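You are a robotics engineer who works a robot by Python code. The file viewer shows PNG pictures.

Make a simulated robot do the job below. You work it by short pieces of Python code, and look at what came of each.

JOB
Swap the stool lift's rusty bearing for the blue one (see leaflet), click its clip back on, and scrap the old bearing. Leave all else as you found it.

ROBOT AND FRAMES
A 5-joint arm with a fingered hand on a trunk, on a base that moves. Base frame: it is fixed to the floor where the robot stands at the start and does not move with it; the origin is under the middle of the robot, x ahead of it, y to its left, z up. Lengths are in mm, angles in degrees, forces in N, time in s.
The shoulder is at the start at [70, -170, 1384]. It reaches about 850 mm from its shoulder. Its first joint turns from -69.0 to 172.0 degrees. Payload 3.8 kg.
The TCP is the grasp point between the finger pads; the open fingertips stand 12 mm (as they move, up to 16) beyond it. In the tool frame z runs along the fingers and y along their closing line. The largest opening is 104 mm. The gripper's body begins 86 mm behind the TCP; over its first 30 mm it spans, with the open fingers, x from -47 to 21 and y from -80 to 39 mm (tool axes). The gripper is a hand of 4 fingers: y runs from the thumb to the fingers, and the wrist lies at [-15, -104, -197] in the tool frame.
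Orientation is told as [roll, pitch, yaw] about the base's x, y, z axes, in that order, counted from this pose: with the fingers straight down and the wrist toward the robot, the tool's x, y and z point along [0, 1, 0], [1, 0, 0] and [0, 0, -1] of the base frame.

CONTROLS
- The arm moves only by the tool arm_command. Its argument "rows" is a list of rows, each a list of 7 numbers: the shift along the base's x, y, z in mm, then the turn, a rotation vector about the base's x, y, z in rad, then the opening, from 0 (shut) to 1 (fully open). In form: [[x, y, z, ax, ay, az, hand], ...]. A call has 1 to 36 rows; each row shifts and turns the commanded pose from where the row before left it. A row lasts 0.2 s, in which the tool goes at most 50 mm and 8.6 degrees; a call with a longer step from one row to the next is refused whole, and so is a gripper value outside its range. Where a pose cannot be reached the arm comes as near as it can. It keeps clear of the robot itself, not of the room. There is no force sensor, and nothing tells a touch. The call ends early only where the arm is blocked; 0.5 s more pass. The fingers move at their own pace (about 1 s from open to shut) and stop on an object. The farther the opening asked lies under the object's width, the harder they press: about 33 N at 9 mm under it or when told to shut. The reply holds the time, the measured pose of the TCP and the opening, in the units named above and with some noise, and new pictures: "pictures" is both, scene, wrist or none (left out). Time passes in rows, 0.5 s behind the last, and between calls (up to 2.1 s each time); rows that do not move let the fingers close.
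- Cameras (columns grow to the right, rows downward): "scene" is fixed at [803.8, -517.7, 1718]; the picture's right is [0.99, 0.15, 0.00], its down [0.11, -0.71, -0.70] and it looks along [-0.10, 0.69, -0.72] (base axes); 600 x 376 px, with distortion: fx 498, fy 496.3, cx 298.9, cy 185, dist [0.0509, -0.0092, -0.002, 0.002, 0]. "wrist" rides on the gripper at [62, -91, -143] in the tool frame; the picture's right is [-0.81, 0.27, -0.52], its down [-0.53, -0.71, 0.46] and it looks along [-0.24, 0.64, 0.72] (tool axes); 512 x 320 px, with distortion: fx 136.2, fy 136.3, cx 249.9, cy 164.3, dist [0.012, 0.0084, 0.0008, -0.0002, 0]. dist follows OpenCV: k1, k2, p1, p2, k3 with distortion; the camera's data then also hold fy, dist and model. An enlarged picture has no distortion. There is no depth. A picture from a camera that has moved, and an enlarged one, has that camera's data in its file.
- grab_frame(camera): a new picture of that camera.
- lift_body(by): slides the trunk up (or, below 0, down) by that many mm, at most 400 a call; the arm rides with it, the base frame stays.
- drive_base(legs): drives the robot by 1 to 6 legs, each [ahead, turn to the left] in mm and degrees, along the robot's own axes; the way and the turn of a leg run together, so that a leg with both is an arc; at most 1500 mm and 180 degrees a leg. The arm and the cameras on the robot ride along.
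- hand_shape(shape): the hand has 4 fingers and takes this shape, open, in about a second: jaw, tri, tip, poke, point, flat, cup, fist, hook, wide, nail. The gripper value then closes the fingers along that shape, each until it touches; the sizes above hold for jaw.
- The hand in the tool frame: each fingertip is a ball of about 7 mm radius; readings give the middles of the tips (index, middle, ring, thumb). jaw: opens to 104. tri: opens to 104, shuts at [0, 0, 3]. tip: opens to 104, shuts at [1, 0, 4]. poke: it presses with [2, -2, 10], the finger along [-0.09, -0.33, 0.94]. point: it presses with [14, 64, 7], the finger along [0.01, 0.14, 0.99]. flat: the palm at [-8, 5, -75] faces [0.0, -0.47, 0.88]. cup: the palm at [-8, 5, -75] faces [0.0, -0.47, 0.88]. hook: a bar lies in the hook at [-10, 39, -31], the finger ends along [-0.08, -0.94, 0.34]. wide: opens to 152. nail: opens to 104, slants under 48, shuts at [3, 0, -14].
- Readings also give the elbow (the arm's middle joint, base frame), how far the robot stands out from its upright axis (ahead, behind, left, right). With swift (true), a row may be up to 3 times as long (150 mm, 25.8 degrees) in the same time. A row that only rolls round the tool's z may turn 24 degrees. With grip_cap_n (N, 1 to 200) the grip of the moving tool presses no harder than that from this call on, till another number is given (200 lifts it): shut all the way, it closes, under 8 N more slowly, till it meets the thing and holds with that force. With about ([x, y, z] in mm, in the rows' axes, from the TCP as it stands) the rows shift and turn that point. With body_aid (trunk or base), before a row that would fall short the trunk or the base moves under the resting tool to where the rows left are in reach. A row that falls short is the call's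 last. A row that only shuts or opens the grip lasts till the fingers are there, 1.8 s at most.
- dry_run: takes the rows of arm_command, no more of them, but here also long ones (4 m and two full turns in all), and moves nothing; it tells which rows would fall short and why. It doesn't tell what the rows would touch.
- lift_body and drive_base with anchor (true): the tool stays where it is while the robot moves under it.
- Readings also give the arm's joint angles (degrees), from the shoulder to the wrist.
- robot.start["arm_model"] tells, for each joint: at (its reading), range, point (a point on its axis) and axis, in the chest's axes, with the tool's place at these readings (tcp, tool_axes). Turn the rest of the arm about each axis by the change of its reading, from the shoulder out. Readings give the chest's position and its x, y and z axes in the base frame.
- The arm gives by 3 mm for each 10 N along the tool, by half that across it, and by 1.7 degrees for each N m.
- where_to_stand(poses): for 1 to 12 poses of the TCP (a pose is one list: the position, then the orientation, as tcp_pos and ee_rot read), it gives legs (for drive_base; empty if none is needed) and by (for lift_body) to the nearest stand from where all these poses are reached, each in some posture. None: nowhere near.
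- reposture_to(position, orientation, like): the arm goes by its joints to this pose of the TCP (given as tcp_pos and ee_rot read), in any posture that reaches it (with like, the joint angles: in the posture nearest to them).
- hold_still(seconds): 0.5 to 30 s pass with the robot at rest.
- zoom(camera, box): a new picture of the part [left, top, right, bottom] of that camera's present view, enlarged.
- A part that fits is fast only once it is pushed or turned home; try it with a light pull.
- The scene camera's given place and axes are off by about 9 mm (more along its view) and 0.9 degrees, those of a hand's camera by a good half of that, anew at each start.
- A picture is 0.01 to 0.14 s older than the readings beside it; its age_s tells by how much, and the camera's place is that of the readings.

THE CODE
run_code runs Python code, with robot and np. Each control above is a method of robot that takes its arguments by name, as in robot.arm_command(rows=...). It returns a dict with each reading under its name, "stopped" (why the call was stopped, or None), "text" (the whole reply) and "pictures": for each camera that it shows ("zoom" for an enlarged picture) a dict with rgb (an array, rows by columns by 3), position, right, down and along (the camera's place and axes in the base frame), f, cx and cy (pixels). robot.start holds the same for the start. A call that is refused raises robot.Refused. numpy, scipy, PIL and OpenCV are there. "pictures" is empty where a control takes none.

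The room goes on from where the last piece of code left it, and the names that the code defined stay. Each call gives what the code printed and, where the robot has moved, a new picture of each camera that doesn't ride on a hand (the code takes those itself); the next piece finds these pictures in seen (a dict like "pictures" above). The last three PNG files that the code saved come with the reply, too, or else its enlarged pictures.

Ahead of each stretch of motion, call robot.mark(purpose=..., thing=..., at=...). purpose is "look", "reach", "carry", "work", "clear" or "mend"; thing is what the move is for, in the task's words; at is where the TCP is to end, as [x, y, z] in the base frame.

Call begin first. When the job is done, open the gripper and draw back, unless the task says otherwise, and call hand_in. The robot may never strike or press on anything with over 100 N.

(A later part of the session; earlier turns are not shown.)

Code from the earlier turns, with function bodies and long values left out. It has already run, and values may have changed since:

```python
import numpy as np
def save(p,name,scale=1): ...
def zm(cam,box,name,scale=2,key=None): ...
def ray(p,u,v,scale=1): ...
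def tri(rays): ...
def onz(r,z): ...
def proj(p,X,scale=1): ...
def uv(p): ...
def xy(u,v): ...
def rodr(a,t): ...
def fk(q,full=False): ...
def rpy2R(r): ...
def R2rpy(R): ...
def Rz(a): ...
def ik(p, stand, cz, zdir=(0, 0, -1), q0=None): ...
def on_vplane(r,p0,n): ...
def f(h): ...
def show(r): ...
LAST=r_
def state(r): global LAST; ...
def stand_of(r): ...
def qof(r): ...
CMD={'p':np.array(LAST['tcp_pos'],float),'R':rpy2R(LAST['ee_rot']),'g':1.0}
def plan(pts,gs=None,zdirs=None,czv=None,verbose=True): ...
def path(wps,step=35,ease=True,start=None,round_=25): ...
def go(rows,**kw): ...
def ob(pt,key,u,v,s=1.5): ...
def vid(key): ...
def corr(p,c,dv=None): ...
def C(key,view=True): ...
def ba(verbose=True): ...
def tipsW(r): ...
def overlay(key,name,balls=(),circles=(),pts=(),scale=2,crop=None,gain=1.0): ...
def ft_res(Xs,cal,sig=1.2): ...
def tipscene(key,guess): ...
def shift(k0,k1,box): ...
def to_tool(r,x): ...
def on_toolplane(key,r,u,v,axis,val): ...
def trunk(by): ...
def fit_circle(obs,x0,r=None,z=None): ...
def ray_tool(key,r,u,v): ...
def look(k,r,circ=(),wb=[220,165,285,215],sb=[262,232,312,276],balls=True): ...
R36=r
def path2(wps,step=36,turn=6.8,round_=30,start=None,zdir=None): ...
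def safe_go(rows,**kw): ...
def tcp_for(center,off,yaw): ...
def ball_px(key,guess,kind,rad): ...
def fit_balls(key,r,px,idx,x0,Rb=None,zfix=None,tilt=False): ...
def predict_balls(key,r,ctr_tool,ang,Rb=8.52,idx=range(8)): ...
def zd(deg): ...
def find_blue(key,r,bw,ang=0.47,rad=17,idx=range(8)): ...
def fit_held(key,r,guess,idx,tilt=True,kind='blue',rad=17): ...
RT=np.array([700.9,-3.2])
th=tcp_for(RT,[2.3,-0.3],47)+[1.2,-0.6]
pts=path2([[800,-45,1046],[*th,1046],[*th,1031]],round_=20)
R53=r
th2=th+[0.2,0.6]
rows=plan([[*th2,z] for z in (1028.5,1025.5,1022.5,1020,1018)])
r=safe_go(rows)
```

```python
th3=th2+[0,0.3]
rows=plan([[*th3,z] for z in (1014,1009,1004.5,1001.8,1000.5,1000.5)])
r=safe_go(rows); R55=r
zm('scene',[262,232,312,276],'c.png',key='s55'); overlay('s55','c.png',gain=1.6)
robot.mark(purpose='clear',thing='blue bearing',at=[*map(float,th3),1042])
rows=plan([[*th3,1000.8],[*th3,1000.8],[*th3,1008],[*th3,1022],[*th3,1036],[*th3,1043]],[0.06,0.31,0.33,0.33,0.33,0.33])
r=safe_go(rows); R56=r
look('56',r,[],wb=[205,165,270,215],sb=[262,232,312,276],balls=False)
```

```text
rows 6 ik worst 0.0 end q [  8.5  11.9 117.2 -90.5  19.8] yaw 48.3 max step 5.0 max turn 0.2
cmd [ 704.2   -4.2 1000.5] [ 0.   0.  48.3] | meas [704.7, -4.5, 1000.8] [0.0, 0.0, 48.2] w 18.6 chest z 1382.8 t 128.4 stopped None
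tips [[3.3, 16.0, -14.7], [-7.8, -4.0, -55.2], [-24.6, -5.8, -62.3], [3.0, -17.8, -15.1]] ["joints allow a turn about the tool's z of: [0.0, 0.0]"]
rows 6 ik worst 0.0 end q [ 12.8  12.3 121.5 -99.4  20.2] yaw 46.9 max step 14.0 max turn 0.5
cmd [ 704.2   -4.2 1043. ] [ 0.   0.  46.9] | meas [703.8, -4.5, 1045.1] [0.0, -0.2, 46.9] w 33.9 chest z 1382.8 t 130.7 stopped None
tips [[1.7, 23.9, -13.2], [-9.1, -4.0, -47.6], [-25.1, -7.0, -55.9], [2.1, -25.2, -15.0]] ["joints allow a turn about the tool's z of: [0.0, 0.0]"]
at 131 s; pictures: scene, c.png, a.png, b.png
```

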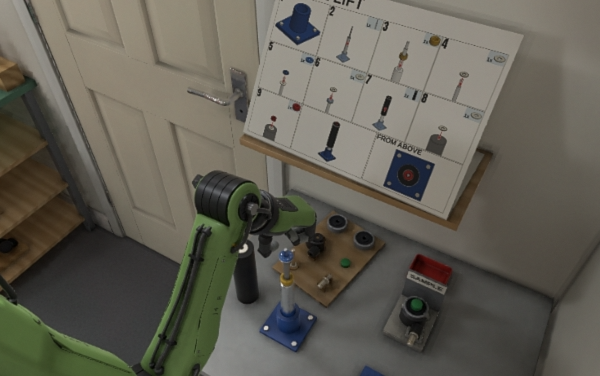

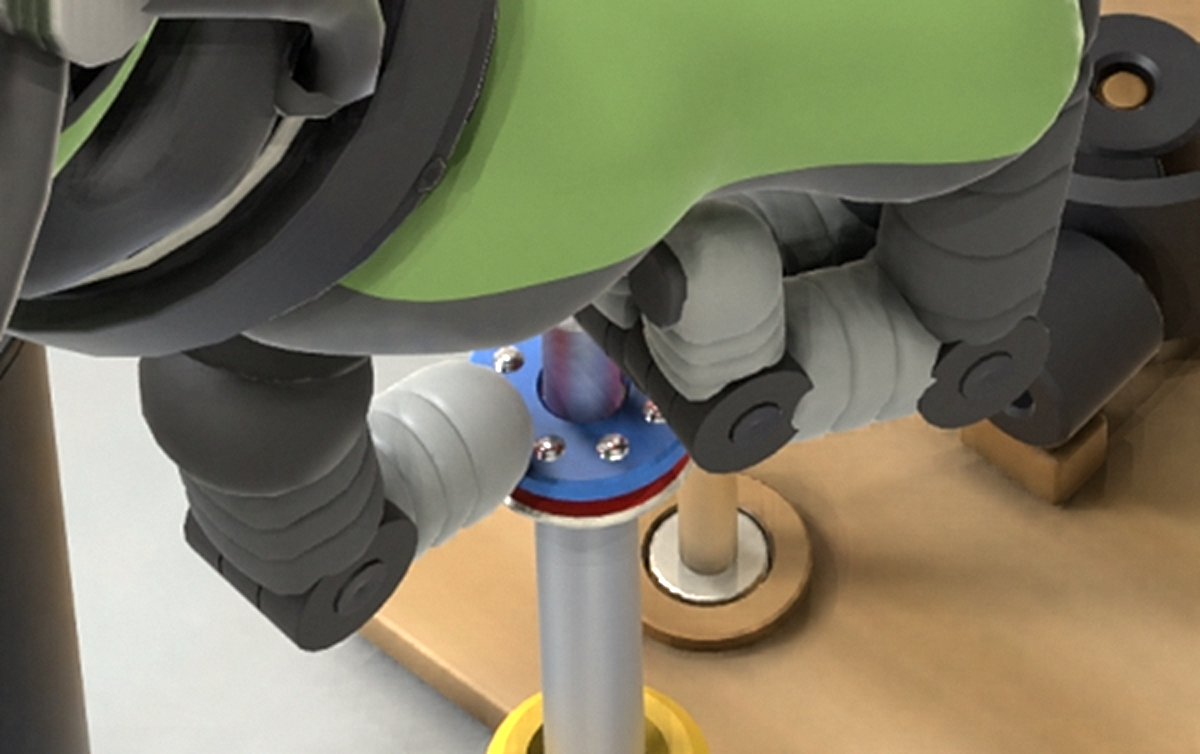

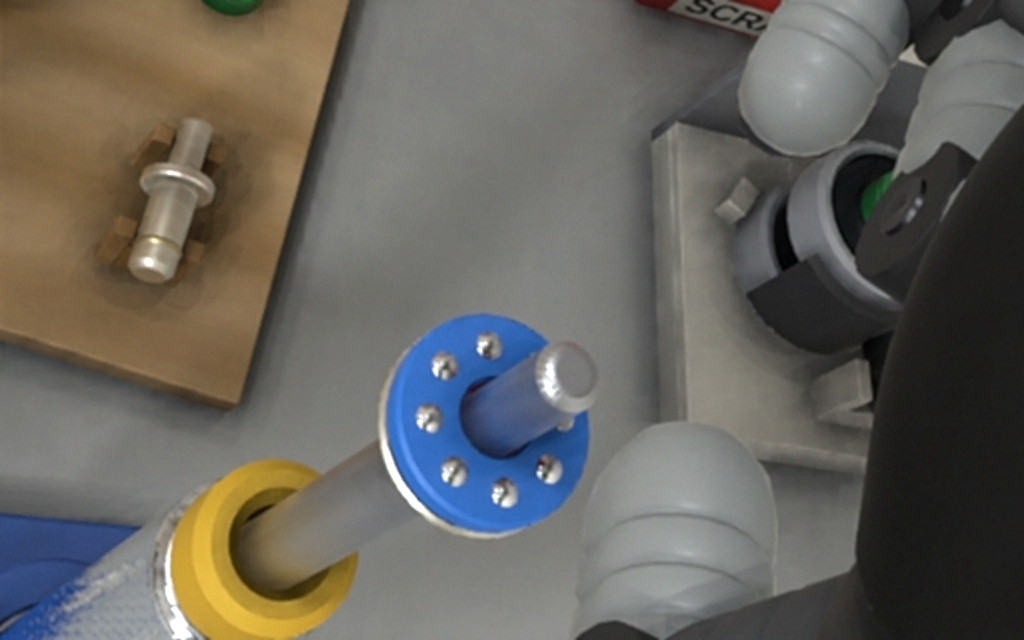

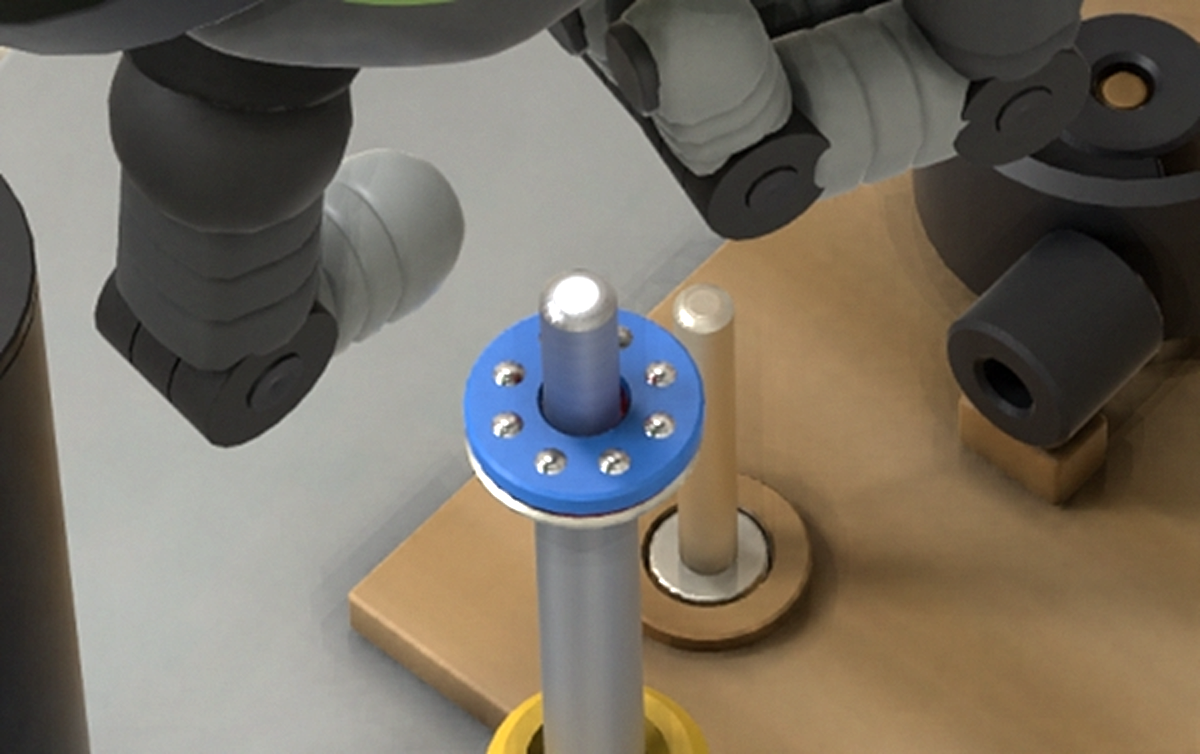

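```python
tw=np.array([789.3,-144.8])
robot.mark(purpose='reach',thing='upper washer',at=[*map(float,tw),753.5])
mid=0.35*th3+0.65*tw
pts=path2([[*mid,1020],[*tw,930],[*tw,760]],step=38)
rows=plan(pts,0.33); r=safe_go(rows); R57=r
zm('wrist',[230,158,295,208],'a.png',key='w57'); overlay('w57','a.png',gain=1.3)
print('at release',on_toolplane('w36',R36,328,425,2,-8.2))
```

```text
rows 13 ik worst 0.0 end q [ -9.4  23.1  80.8 -40.6  40. ] yaw 36.3 max step 36.7 max turn 6.6
cmd [ 789.3 -144.8  760. ] [ 0.   0.  36.3] | meas [788.4, -144.3, 759.5] [-0.1, 0.2, 36.4] w 33.9 chest z 1382.8 t 133.7 stopped None
tips [[1.7, 23.9, -13.2], [-9.1, -4.0, -47.6], [-25.1, -7.0, -55.9], [2.1, -25.2, -15.0]] ["joints allow a turn about the tool's z of: [0.0, 0.0]"]
at release [ 2.9 -1.3 -8.2]
at 134 s; pictures: scene, a.png
```

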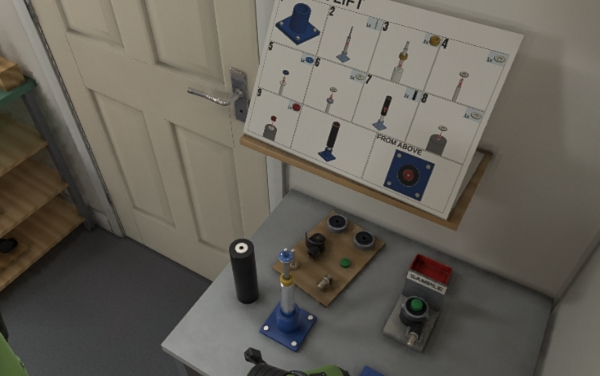

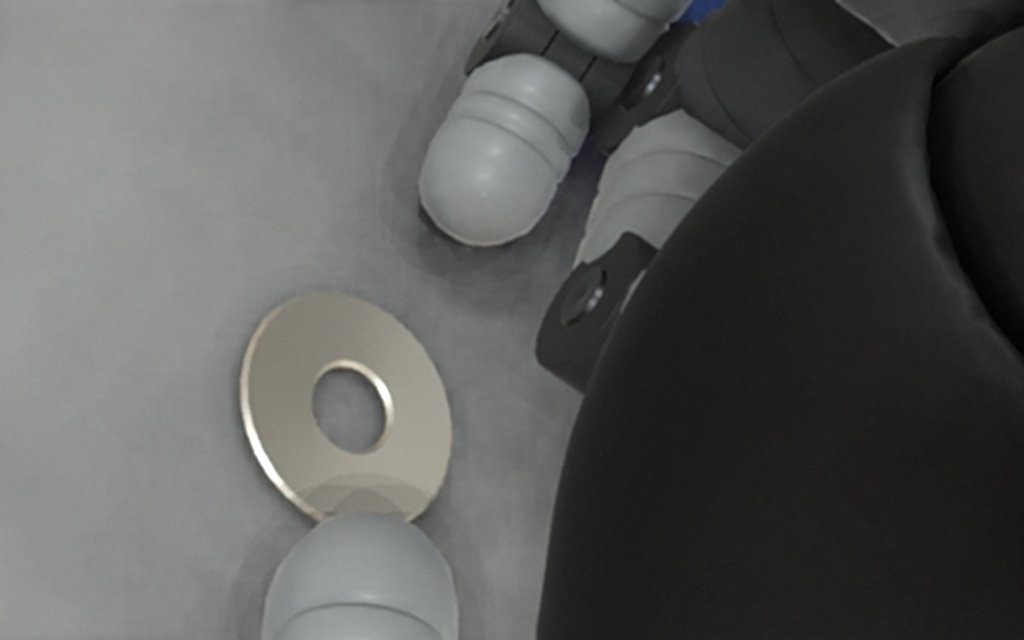

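```python
c=on_toolplane('w57',R57,353,406,2,-2.5); print(c)
dlt=(rpy2R(R57['ee_rot'])@np.array([c[0]-2.2,c[1]+0.7,0]))[:2]; print(dlt)
tw2=tw+dlt
rows=plan([[*tw2,757],[*tw2,754],[*tw2,752.2],[*tw2,752.2],[*tw2,752.2],[*tw2,752.2]],[0.33,0.33,0.33,0.33,0.06,0.06])
r=safe_go(rows,grip_cap_n=4); R58=r
zm('wrist',[235,155,300,205],'a.png',key='w58'); overlay('w58','a.png',gain=1.3)
robot.mark(purpose='carry',thing='upper washer',at=[704,-4.3,1003])
rows=plan([[*tw2,z] for z in (756,763,771)])
r=safe_go(rows); R59=r
zm('wrist',[235,155,300,205],'b.png',key='w59'); overlay('w59','b.png',gain=1.3)
```

```text
[ 0.1  0.1 -2.5]
[ 1.9 -1.2]
rows 6 ik worst 0.0 end q [ -8.8  22.8  78.5 -38.8  39.4] yaw 36.4 max step 3.7 max turn 0.2
cmd [ 791.2 -146.   752.2] [ 0.  -0.  36.4] | meas [790.8, -144.3, 753.2] [-0.1, 0.2, 36.4] w 16.2 chest z 1382.9 t 135.8 stopped None
tips [[4.0, 14.2, -13.4], [-7.1, -4.0, -54.5], [-24.6, -6.9, -61.0], [1.9, -18.8, -13.6]] ["joints allow a turn about the tool's z of: [0.0, 0.0]"]
rows 3 ik worst 0.0 end q [-10.1  23.9  83.5 -43.1  41.6] yaw 35.2 max step 8.0 max turn 0.5
cmd [ 791.2 -146.   771. ] [ 0.   0.  35.2] | meas [791.2, -144.9, 773.0] [0.2, -0.3, 35.2] w 15.7 chest z 1382.8 t 136.8 stopped None
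tips [[4.0, 14.2, -13.4], [-7.7, -3.3, -55.0], [-25.6, -6.1, -61.3], [2.5, -19.4, -15.1]] ["joints allow a turn about the tool's z of: [0.0, 0.0]"]
at 137 s; pictures: scene, a.png, b.png
```

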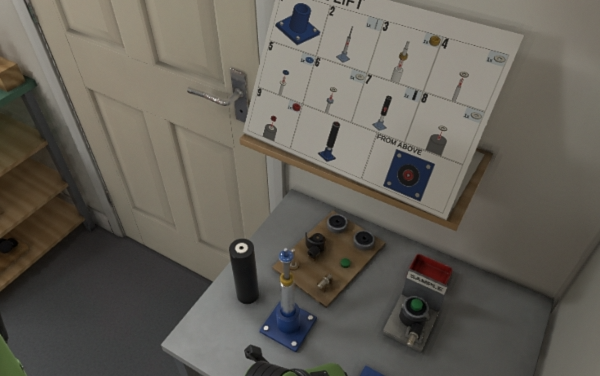

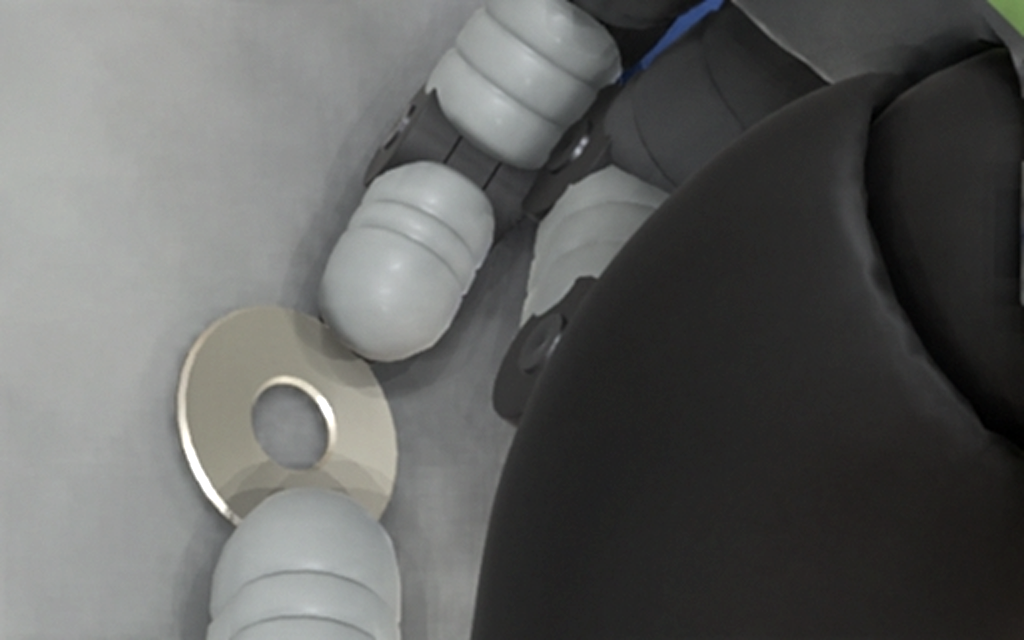

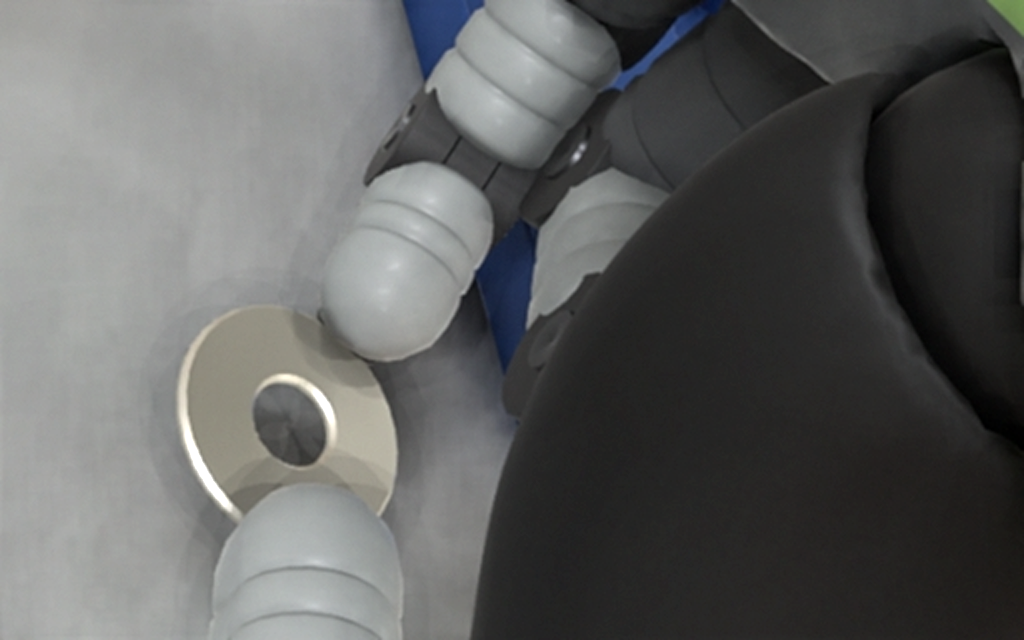

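```python
c=on_toolplane('w59',R59,294,420,2,-8.4); print(c)
th=tcp_for(RT,c,47)+[0.2,0.3]; print(th)
mid=0.35*th+0.65*tw2
pts=path2([[*tw2,930],[*mid,1020],[*th,1044],[*th,1029]],step=34,round_=30)
rows=plan(pts); r=safe_go(rows); R60=r
look('60',r,[],wb=[230,155,295,205],sb=[262,225,312,269],balls=False)
```

```text
[ 3.9 -3.6 -8.4]
[706.5  -2.9]
rows 14 ik worst 0.0 end q [ 11.6  12.3 119.7 -96.3  20.3] yaw 47.1 max step 32.7 max turn 6.5
cmd [ 706.5   -2.9 1029. ] [ 0.   0.  47.1] | meas [704.9, -3.4, 1032.0] [0.2, 0.0, 47.0] w 16.1 chest z 1382.8 t 140.0 stopped None
tips [[4.0, 14.2, -13.4], [-7.7, -3.3, -55.0], [-25.6, -6.1, -61.3], [2.5, -18.8, -14.5]] ["joints allow a turn about the tool's z of: [0.0, 0.0]"]
at 140 s; pictures: scene, a.png, b.png
```

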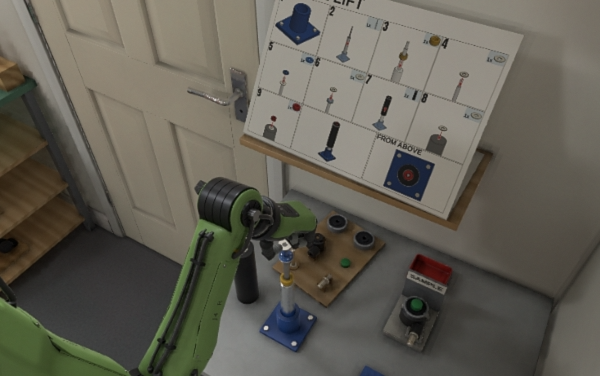

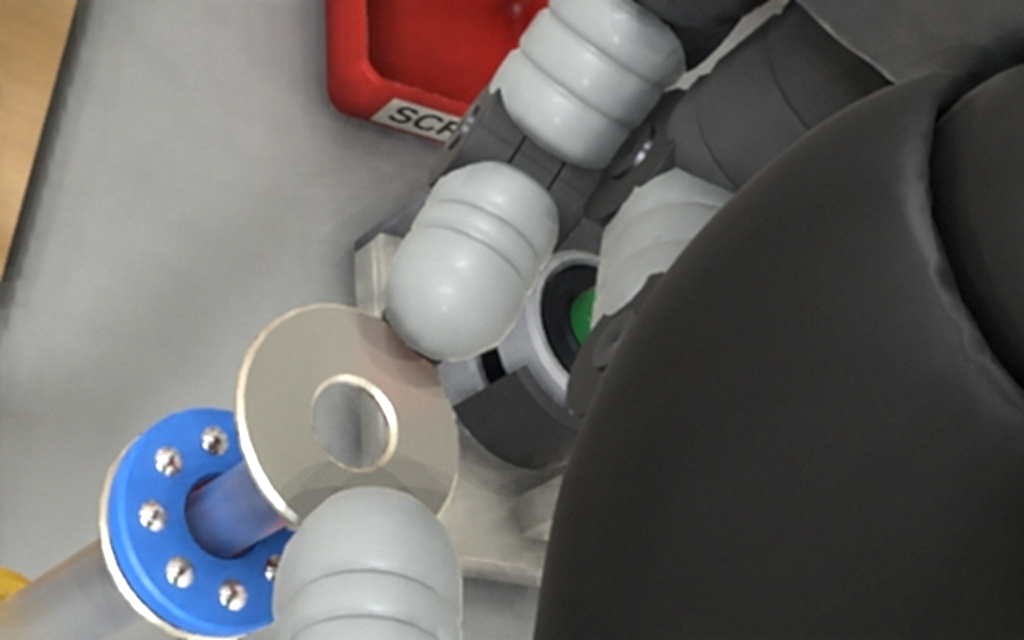

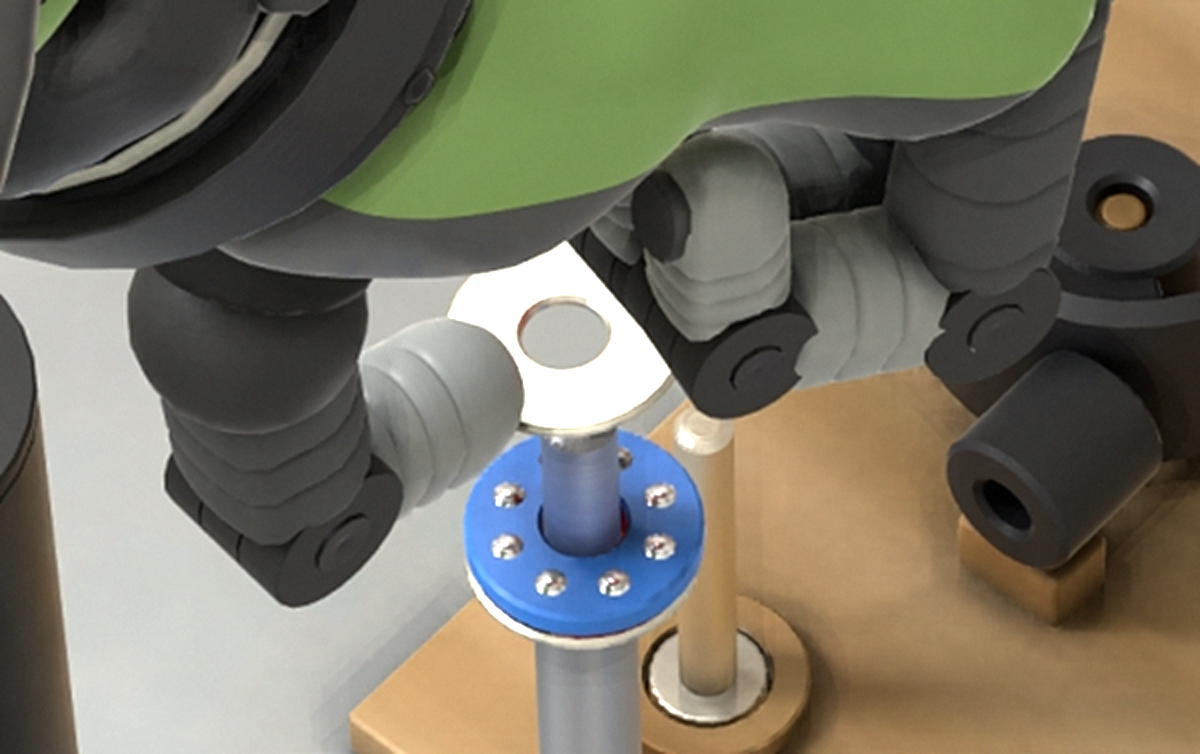

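```python
with np.printoptions(precision=2,suppress=True):
    b,e=tri([ray(C('w60'),355,422,2),ray(C('s60'),564,332,2)]); print('washer',b,e,to_tool(R60,b))
    w,e=tri([ray(C('w60'),167,461,2),ray(C('s60'),508,495,2)]); print('ball',w,e)
dl=np.array([700.85,-3.3])-b[:2]; print(dl)
if np.linalg.norm(dl)<4:
    th2=th+dl*0.85
    rows=plan([[*th2,z] for z in (1028,1026,1024,1023)])
    r=safe_go(rows); R61=r
    look('61',r,[],wb=[230,155,295,205],sb=[262,225,312,269],balls=False)
```

```text
washer [ 699.33   -2.51 1040.  ] [np.float64(0.45186426004119823), np.float64(0.4518642600411437)] [ 4.71 -3.15 -7.98]
ball [ 693.93    1.45 1010.19] [np.float64(2.5326795749823177), np.float64(2.5326795749824678)]
[ 1.5 -0.8]
rows 4 ik worst 0.0 end q [ 11.   12.4 119.1 -95.1  20.5] yaw 47.0 max step 2.0 max turn 0.3
cmd [ 707.7   -3.6 1023. ] [-0.  0. 47.] | meas [707.4, -2.8, 1026.1] [0.1, 0.0, 46.8] w 16.1 chest z 1382.8 t 141.0 stopped None
tips [[4.0, 14.2, -13.4], [-7.7, -3.3, -55.0], [-25.6, -6.1, -61.3], [2.5, -18.8, -14.5]] ["joints allow a turn about the tool's z of: [0.0, 0.0]"]
at 141 s; pictures: scene, a.png, b.png
```

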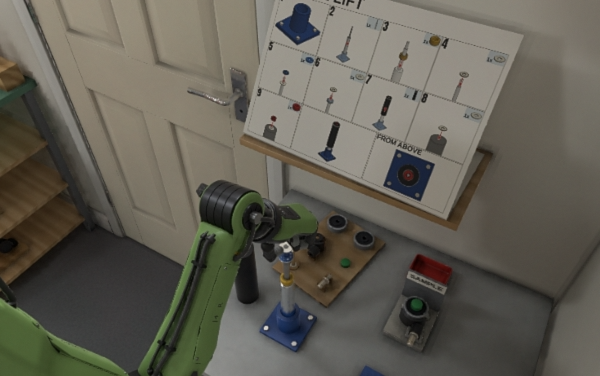

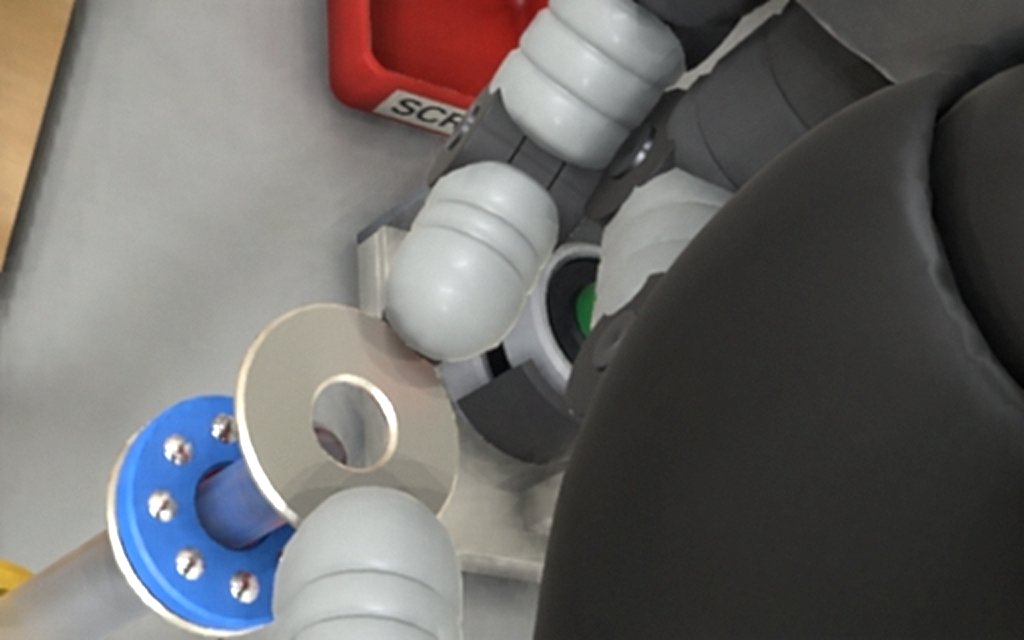

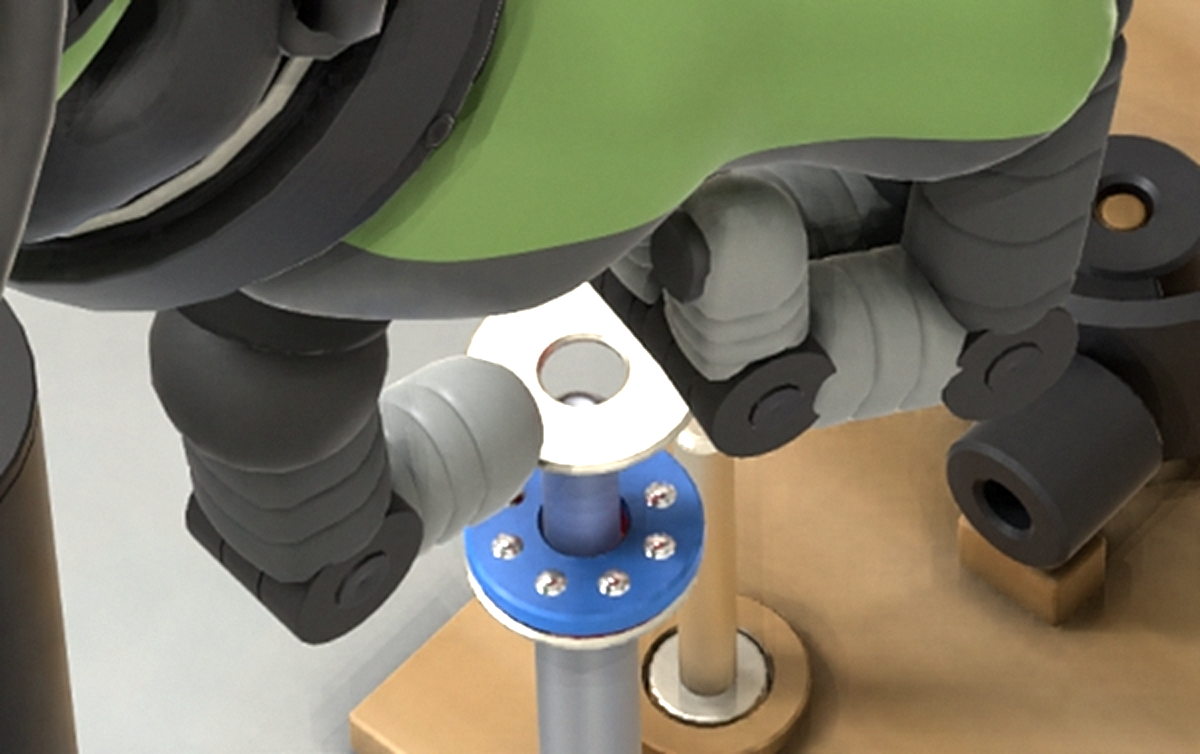

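```python
with np.printoptions(precision=2,suppress=True):
    b,e=tri([ray(C('w61'),355,422,2),ray(C('s61'),583,370,2)]); print('washer',b,e,to_tool(R61,b))
    w,e=tri([ray(C('w61'),162,506,2),ray(C('s61'),508,547,2)]); print('ball',w,e, 'same ball from s56/w56',tri([ray(C('w56'),428,417,2),ray(C('s56'),508,374,2)]),tri([ray(C('w56'),454,471,2),ray(C('s56'),507,425,2)]))
    print(tri([ray(C('w61'),190,564,2),ray(C('s61'),507,547,2)]))
dl=np.array([700.85,-3.3])-b[:2]; print(dl)
if np.linalg.norm(dl)<2.5:
    th3=th2+dl*0.8
    rows=plan([[*th3,z] for z in (1021.5,1019.5,1017.5,1015.5,1013.5)])
    r=safe_go(rows); R62=r
    look('62',r,[],wb=[230,155,295,205],sb=[262,232,312,276],balls=False)
```

```text
washer [ 701.28   -2.42 1034.31] [np.float64(0.2092444086123569), np.float64(0.20924440861227353)] [ 4.73 -3.91 -8.2 ]
ball [ 694.02   -2.28 1005.14] [np.float64(1.785225719234719), np.float64(1.7852257192348344)] same ball from s56/w56 (array([ 692.31,   -1.32, 1009.45]), [np.float64(0.7214787851986397), np.float64(0.7214787851987411)]) (array([ 693.33,   -7.83, 1009.58]), [np.float64(0.7633764608030231), np.float64(0.7633764608031061)])
(array([ 693.72,   -7.89, 1010.05]), [np.float64(0.23596626748250663), np.float64(0.2359662674824399)])
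[-0.4 -0.9]
rows 5 ik worst 0.0 end q [  9.9  12.4 118.3 -93.2  20.6] yaw 47.2 max step 2.0 max turn 0.1
cmd [ 707.4   -4.3 1013.5] [ 0.   0.  47.2] | meas [706.7, -4.7, 1013.5] [0.0, -0.2, 46.9] w 16.1 chest z 1382.8 t 142.3 stopped None
tips [[4.0, 14.2, -13.4], [-7.7, -3.3, -55.0], [-25.6, -6.1, -61.3], [2.5, -18.8, -14.5]] ["joints allow a turn about the tool's z of: [0.0, 0.0]"]
at 142 s; pictures: scene, a.png, b.png
```

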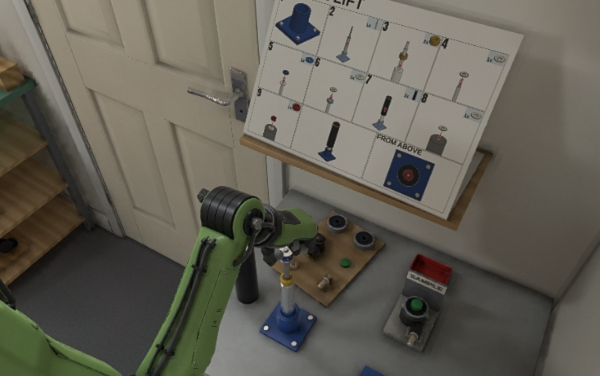

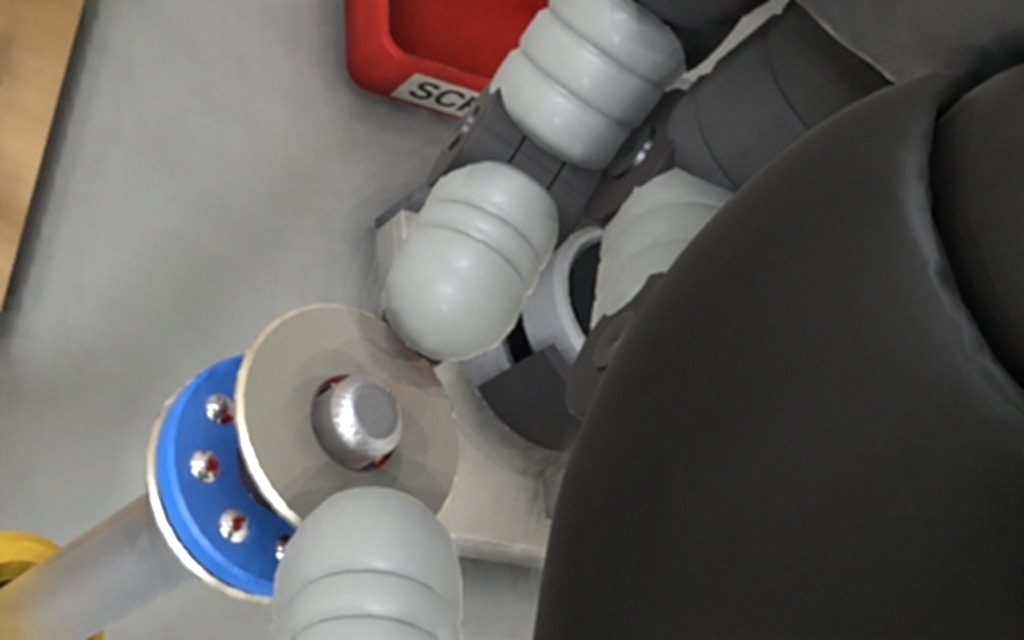

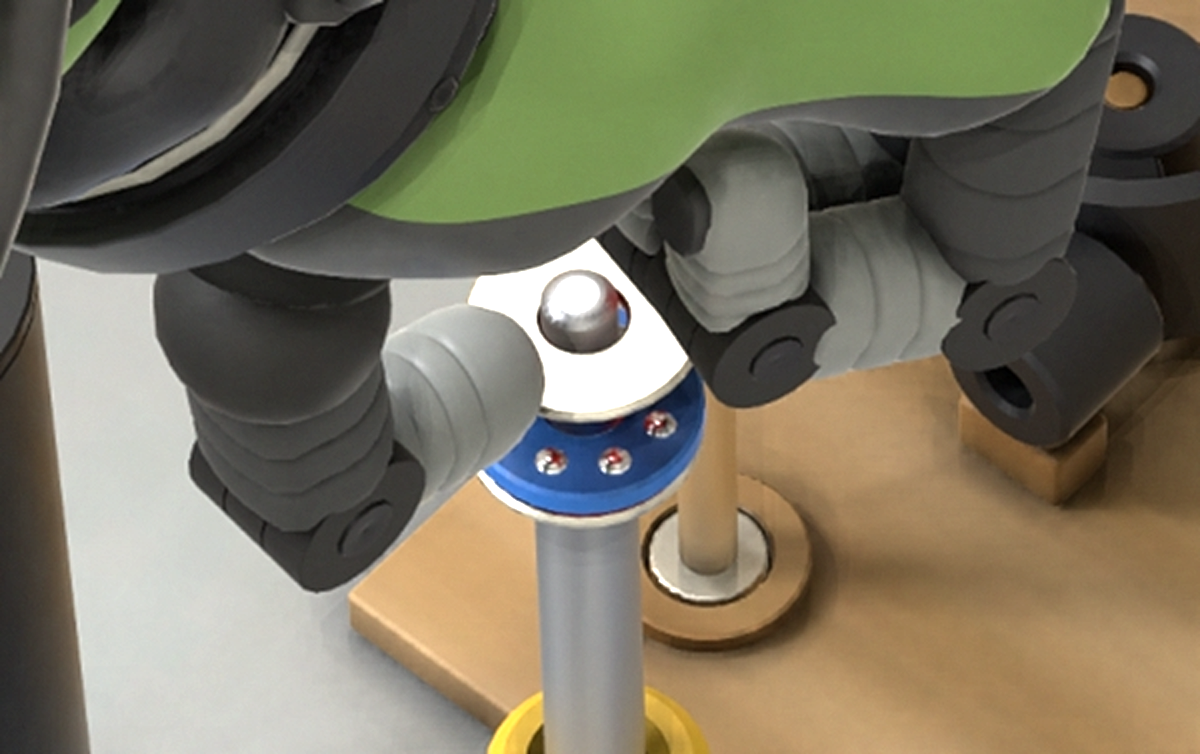

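```python
th4=th3+[-0.3,0]
rows=plan([[*th4,z] for z in (1010,1006.5,1003.8,1002.6,1002.6)]+[[*th4,1002.6],[*th4,1008],[*th4,1022],[*th4,1036],[*th4,1044]],[0.06]*5+[0.33]*5)
robot.mark(purpose='carry',thing='upper washer',at=[*map(float,th4),1002.6])
r=safe_go(rows[:5]); R63=r
zm('scene',[262,232,312,276],'c.png',key='s63'); overlay('s63','c.png',gain=1.6)
robot.mark(purpose='clear',thing='upper washer',at=[*map(float,th4),1044])
r=safe_go(rows[5:]); R64=r
look('64',r,[],wb=[205,165,270,215],sb=[262,232,312,276],balls=False)
```

```text
rows 10 ik worst 0.0 end q [ 13.1  12.6 121.3 -99.5  20.8] yaw 46.3 max step 14.0 max turn 0.5
cmd [ 707.1   -4.3 1002.6] [-0.   0.  47.7] | meas [706.6, -5.2, 1004.0] [0.2, -0.1, 47.5] w 16.1 chest z 1382.8 t 143.4 stopped None
tips [[4.0, 14.2, -13.4], [-7.7, -3.3, -55.0], [-25.6, -6.1, -61.3], [2.5, -18.8, -14.5]] ["joints allow a turn about the tool's z of: [0.0, 0.0]"]
cmd [ 707.1   -4.3 1044. ] [ 0.   0.  46.3] | meas [706.9, -2.2, 1046.2] [-0.1, -0.2, 46.5] w 33.4 chest z 1382.8 t 145.6 stopped None
tips [[2.2, 24.4, -12.7], [-7.7, -4.0, -47.0], [-25.3, -6.9, -56.0], [1.9, -26.4, -13.2]] ["joints allow a turn about the tool's z of: [0.0, 0.0]"]
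at 146 s; pictures: scene, c.png, a.png, b.png
```

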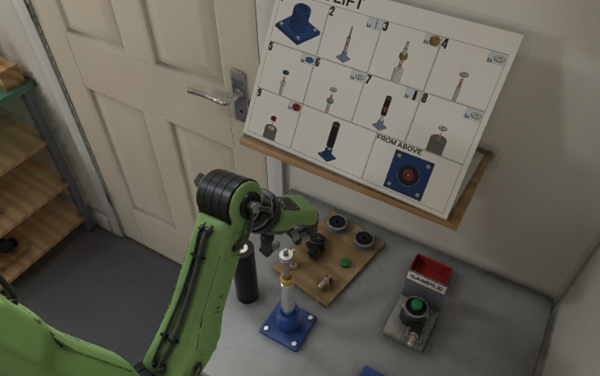

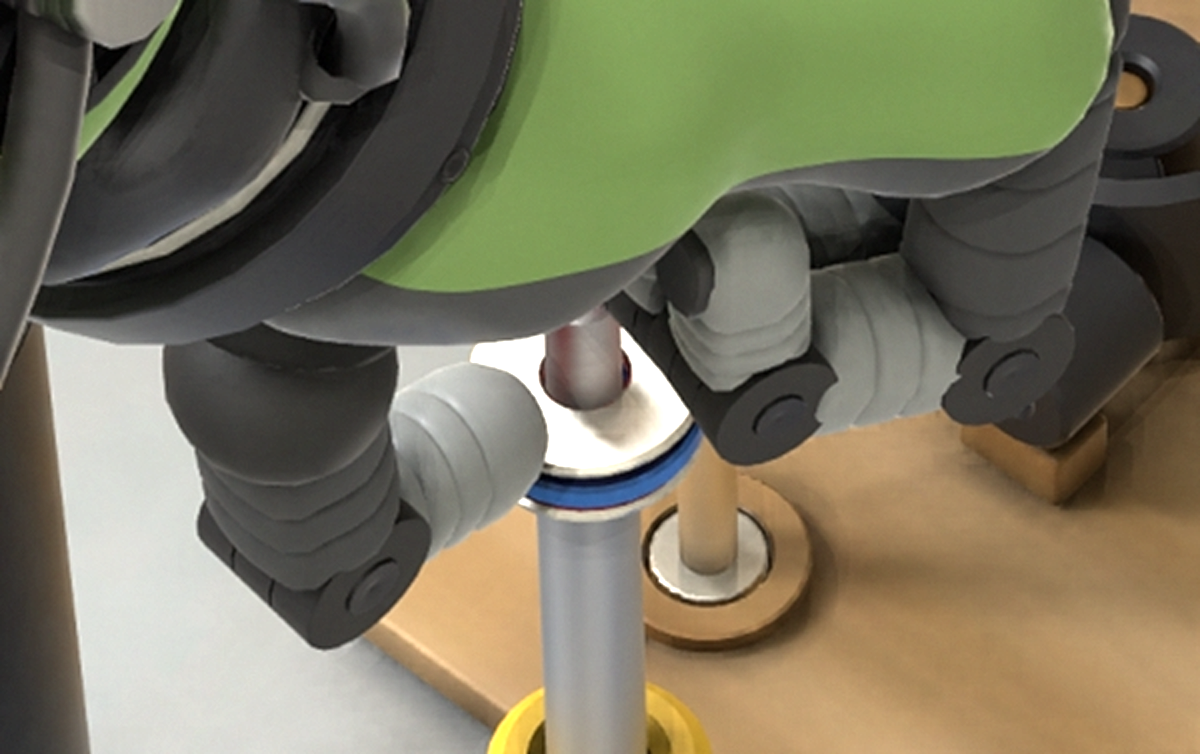

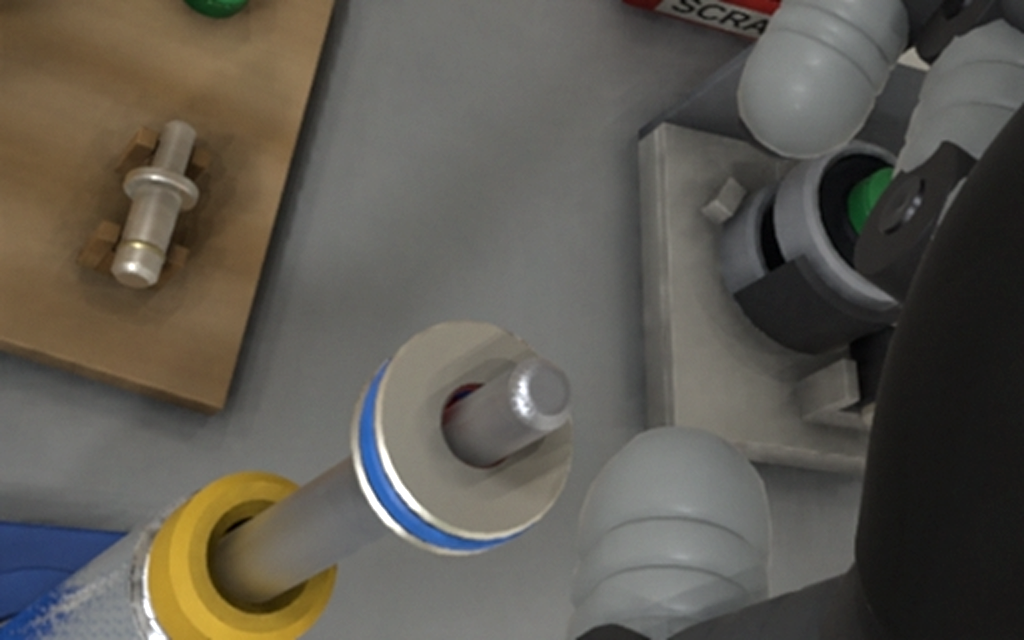

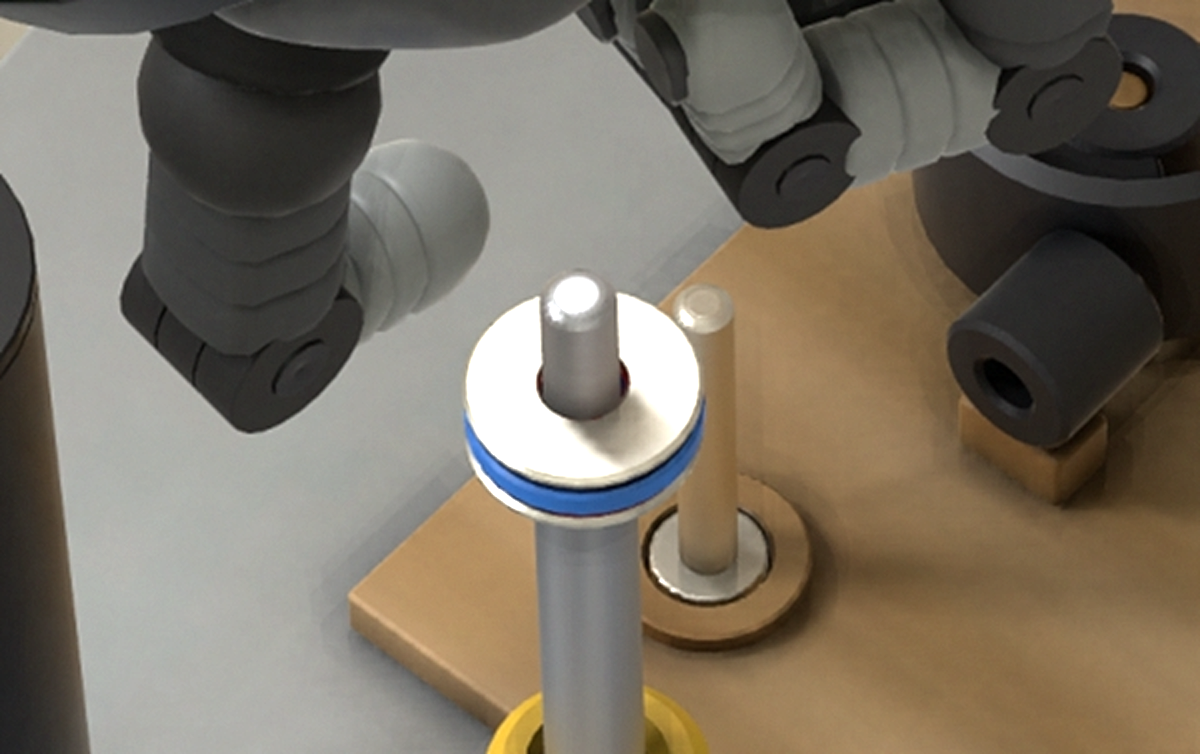

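```python
import inspect
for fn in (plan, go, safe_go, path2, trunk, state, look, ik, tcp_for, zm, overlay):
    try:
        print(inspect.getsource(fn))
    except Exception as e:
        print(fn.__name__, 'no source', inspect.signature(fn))
print(CMD)
print(LAST['text'])
r=robot.grab_frame(camera='scene'); 
from PIL import Image
im=Image.fromarray(r['pictures']['scene']['rgb']).resize((1200,752),Image.LANCZOS); im.save('scene_now.png')
r2=robot.grab_frame(camera='wrist'); 
im=Image.fromarray(r2['pictures']['wrist']['rgb']).resize((1024,640),Image.LANCZOS); im.save('wrist_now.png')
```

```text
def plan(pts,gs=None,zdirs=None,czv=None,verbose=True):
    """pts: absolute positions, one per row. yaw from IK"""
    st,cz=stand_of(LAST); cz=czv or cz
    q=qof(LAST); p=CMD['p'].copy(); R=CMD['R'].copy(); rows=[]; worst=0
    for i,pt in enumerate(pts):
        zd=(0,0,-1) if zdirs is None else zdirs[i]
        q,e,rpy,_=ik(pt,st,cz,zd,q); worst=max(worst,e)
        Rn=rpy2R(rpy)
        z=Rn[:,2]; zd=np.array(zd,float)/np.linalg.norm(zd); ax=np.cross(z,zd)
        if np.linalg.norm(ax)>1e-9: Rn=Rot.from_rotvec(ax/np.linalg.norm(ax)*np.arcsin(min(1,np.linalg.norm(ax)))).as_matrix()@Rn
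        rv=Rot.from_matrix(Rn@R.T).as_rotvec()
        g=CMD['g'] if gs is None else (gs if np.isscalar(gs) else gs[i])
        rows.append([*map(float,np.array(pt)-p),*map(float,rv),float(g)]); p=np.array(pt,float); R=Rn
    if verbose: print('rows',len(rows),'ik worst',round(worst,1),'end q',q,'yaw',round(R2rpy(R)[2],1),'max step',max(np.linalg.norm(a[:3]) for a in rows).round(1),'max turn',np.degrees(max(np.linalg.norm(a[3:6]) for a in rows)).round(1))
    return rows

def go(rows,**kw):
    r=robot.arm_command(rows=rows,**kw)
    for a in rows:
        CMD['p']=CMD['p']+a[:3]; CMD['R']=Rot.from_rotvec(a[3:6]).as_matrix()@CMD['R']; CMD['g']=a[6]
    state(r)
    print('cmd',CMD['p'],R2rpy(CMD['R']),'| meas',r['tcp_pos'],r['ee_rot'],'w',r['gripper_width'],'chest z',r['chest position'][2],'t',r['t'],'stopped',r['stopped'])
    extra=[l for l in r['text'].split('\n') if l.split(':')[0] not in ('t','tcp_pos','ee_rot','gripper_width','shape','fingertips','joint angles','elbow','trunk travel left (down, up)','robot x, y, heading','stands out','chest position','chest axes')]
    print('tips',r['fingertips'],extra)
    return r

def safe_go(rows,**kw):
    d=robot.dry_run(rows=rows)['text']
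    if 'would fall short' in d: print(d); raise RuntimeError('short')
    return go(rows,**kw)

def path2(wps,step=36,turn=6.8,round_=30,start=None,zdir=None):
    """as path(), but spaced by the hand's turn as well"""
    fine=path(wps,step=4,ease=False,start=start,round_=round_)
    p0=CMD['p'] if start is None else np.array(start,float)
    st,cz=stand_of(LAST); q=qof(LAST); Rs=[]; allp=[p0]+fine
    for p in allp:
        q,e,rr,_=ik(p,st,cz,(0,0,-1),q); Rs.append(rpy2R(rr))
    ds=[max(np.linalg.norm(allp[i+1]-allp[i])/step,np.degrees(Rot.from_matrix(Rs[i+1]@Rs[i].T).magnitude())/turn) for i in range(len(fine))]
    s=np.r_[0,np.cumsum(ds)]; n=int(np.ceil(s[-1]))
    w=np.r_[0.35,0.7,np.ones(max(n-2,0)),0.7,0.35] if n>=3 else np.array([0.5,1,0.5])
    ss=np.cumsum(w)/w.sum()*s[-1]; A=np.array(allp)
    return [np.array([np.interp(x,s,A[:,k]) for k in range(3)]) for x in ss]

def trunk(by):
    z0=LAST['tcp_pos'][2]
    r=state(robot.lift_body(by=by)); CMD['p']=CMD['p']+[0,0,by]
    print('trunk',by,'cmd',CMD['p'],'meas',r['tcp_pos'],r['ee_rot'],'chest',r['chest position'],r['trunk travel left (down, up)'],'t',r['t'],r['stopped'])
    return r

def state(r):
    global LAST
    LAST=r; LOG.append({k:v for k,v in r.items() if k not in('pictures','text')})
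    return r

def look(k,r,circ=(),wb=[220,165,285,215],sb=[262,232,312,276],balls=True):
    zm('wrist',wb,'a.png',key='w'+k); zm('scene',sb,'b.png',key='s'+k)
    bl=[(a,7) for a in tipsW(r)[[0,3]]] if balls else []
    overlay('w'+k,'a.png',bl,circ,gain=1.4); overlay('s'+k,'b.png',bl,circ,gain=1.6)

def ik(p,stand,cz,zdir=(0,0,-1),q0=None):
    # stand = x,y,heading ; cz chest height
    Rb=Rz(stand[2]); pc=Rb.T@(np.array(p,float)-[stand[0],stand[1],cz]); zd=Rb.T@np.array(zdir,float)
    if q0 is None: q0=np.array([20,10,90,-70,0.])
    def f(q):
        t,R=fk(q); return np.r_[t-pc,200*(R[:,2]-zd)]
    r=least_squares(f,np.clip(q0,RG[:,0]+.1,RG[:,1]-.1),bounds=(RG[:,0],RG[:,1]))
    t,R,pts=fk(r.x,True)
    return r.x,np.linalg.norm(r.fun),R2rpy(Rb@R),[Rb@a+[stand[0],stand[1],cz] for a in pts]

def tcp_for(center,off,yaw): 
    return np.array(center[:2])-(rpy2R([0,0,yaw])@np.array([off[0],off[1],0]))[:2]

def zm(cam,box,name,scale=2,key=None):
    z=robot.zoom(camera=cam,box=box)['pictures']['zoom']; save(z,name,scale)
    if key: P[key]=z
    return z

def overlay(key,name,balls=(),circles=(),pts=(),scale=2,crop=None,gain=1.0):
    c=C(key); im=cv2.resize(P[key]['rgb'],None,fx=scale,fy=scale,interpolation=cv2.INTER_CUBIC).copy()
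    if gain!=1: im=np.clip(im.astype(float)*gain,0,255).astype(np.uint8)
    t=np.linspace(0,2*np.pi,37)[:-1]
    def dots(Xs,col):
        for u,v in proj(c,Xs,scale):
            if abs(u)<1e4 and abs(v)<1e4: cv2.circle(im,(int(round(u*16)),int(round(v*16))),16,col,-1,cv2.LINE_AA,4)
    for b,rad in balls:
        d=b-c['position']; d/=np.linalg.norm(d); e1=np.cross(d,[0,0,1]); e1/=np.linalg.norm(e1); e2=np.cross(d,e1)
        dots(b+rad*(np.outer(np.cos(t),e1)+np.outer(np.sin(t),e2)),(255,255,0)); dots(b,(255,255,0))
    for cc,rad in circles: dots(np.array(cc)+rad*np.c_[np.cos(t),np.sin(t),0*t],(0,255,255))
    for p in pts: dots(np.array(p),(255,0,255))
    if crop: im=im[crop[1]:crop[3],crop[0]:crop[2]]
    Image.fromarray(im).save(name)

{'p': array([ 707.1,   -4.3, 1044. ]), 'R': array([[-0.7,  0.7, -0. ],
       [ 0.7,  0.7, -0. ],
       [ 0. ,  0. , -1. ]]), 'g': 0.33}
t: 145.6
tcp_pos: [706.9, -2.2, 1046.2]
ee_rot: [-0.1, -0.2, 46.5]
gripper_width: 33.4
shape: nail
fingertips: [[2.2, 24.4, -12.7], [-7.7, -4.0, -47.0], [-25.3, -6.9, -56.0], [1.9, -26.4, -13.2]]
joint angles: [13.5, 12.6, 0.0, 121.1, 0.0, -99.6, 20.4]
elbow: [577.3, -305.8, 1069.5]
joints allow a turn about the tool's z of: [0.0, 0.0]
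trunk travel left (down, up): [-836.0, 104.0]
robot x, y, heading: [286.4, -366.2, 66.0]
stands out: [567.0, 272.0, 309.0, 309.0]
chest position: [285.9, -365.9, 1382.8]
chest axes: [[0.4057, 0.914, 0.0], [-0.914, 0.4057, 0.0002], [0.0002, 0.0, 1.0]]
at 146 s; pictures: scene_now.png, wrist_now.png
```

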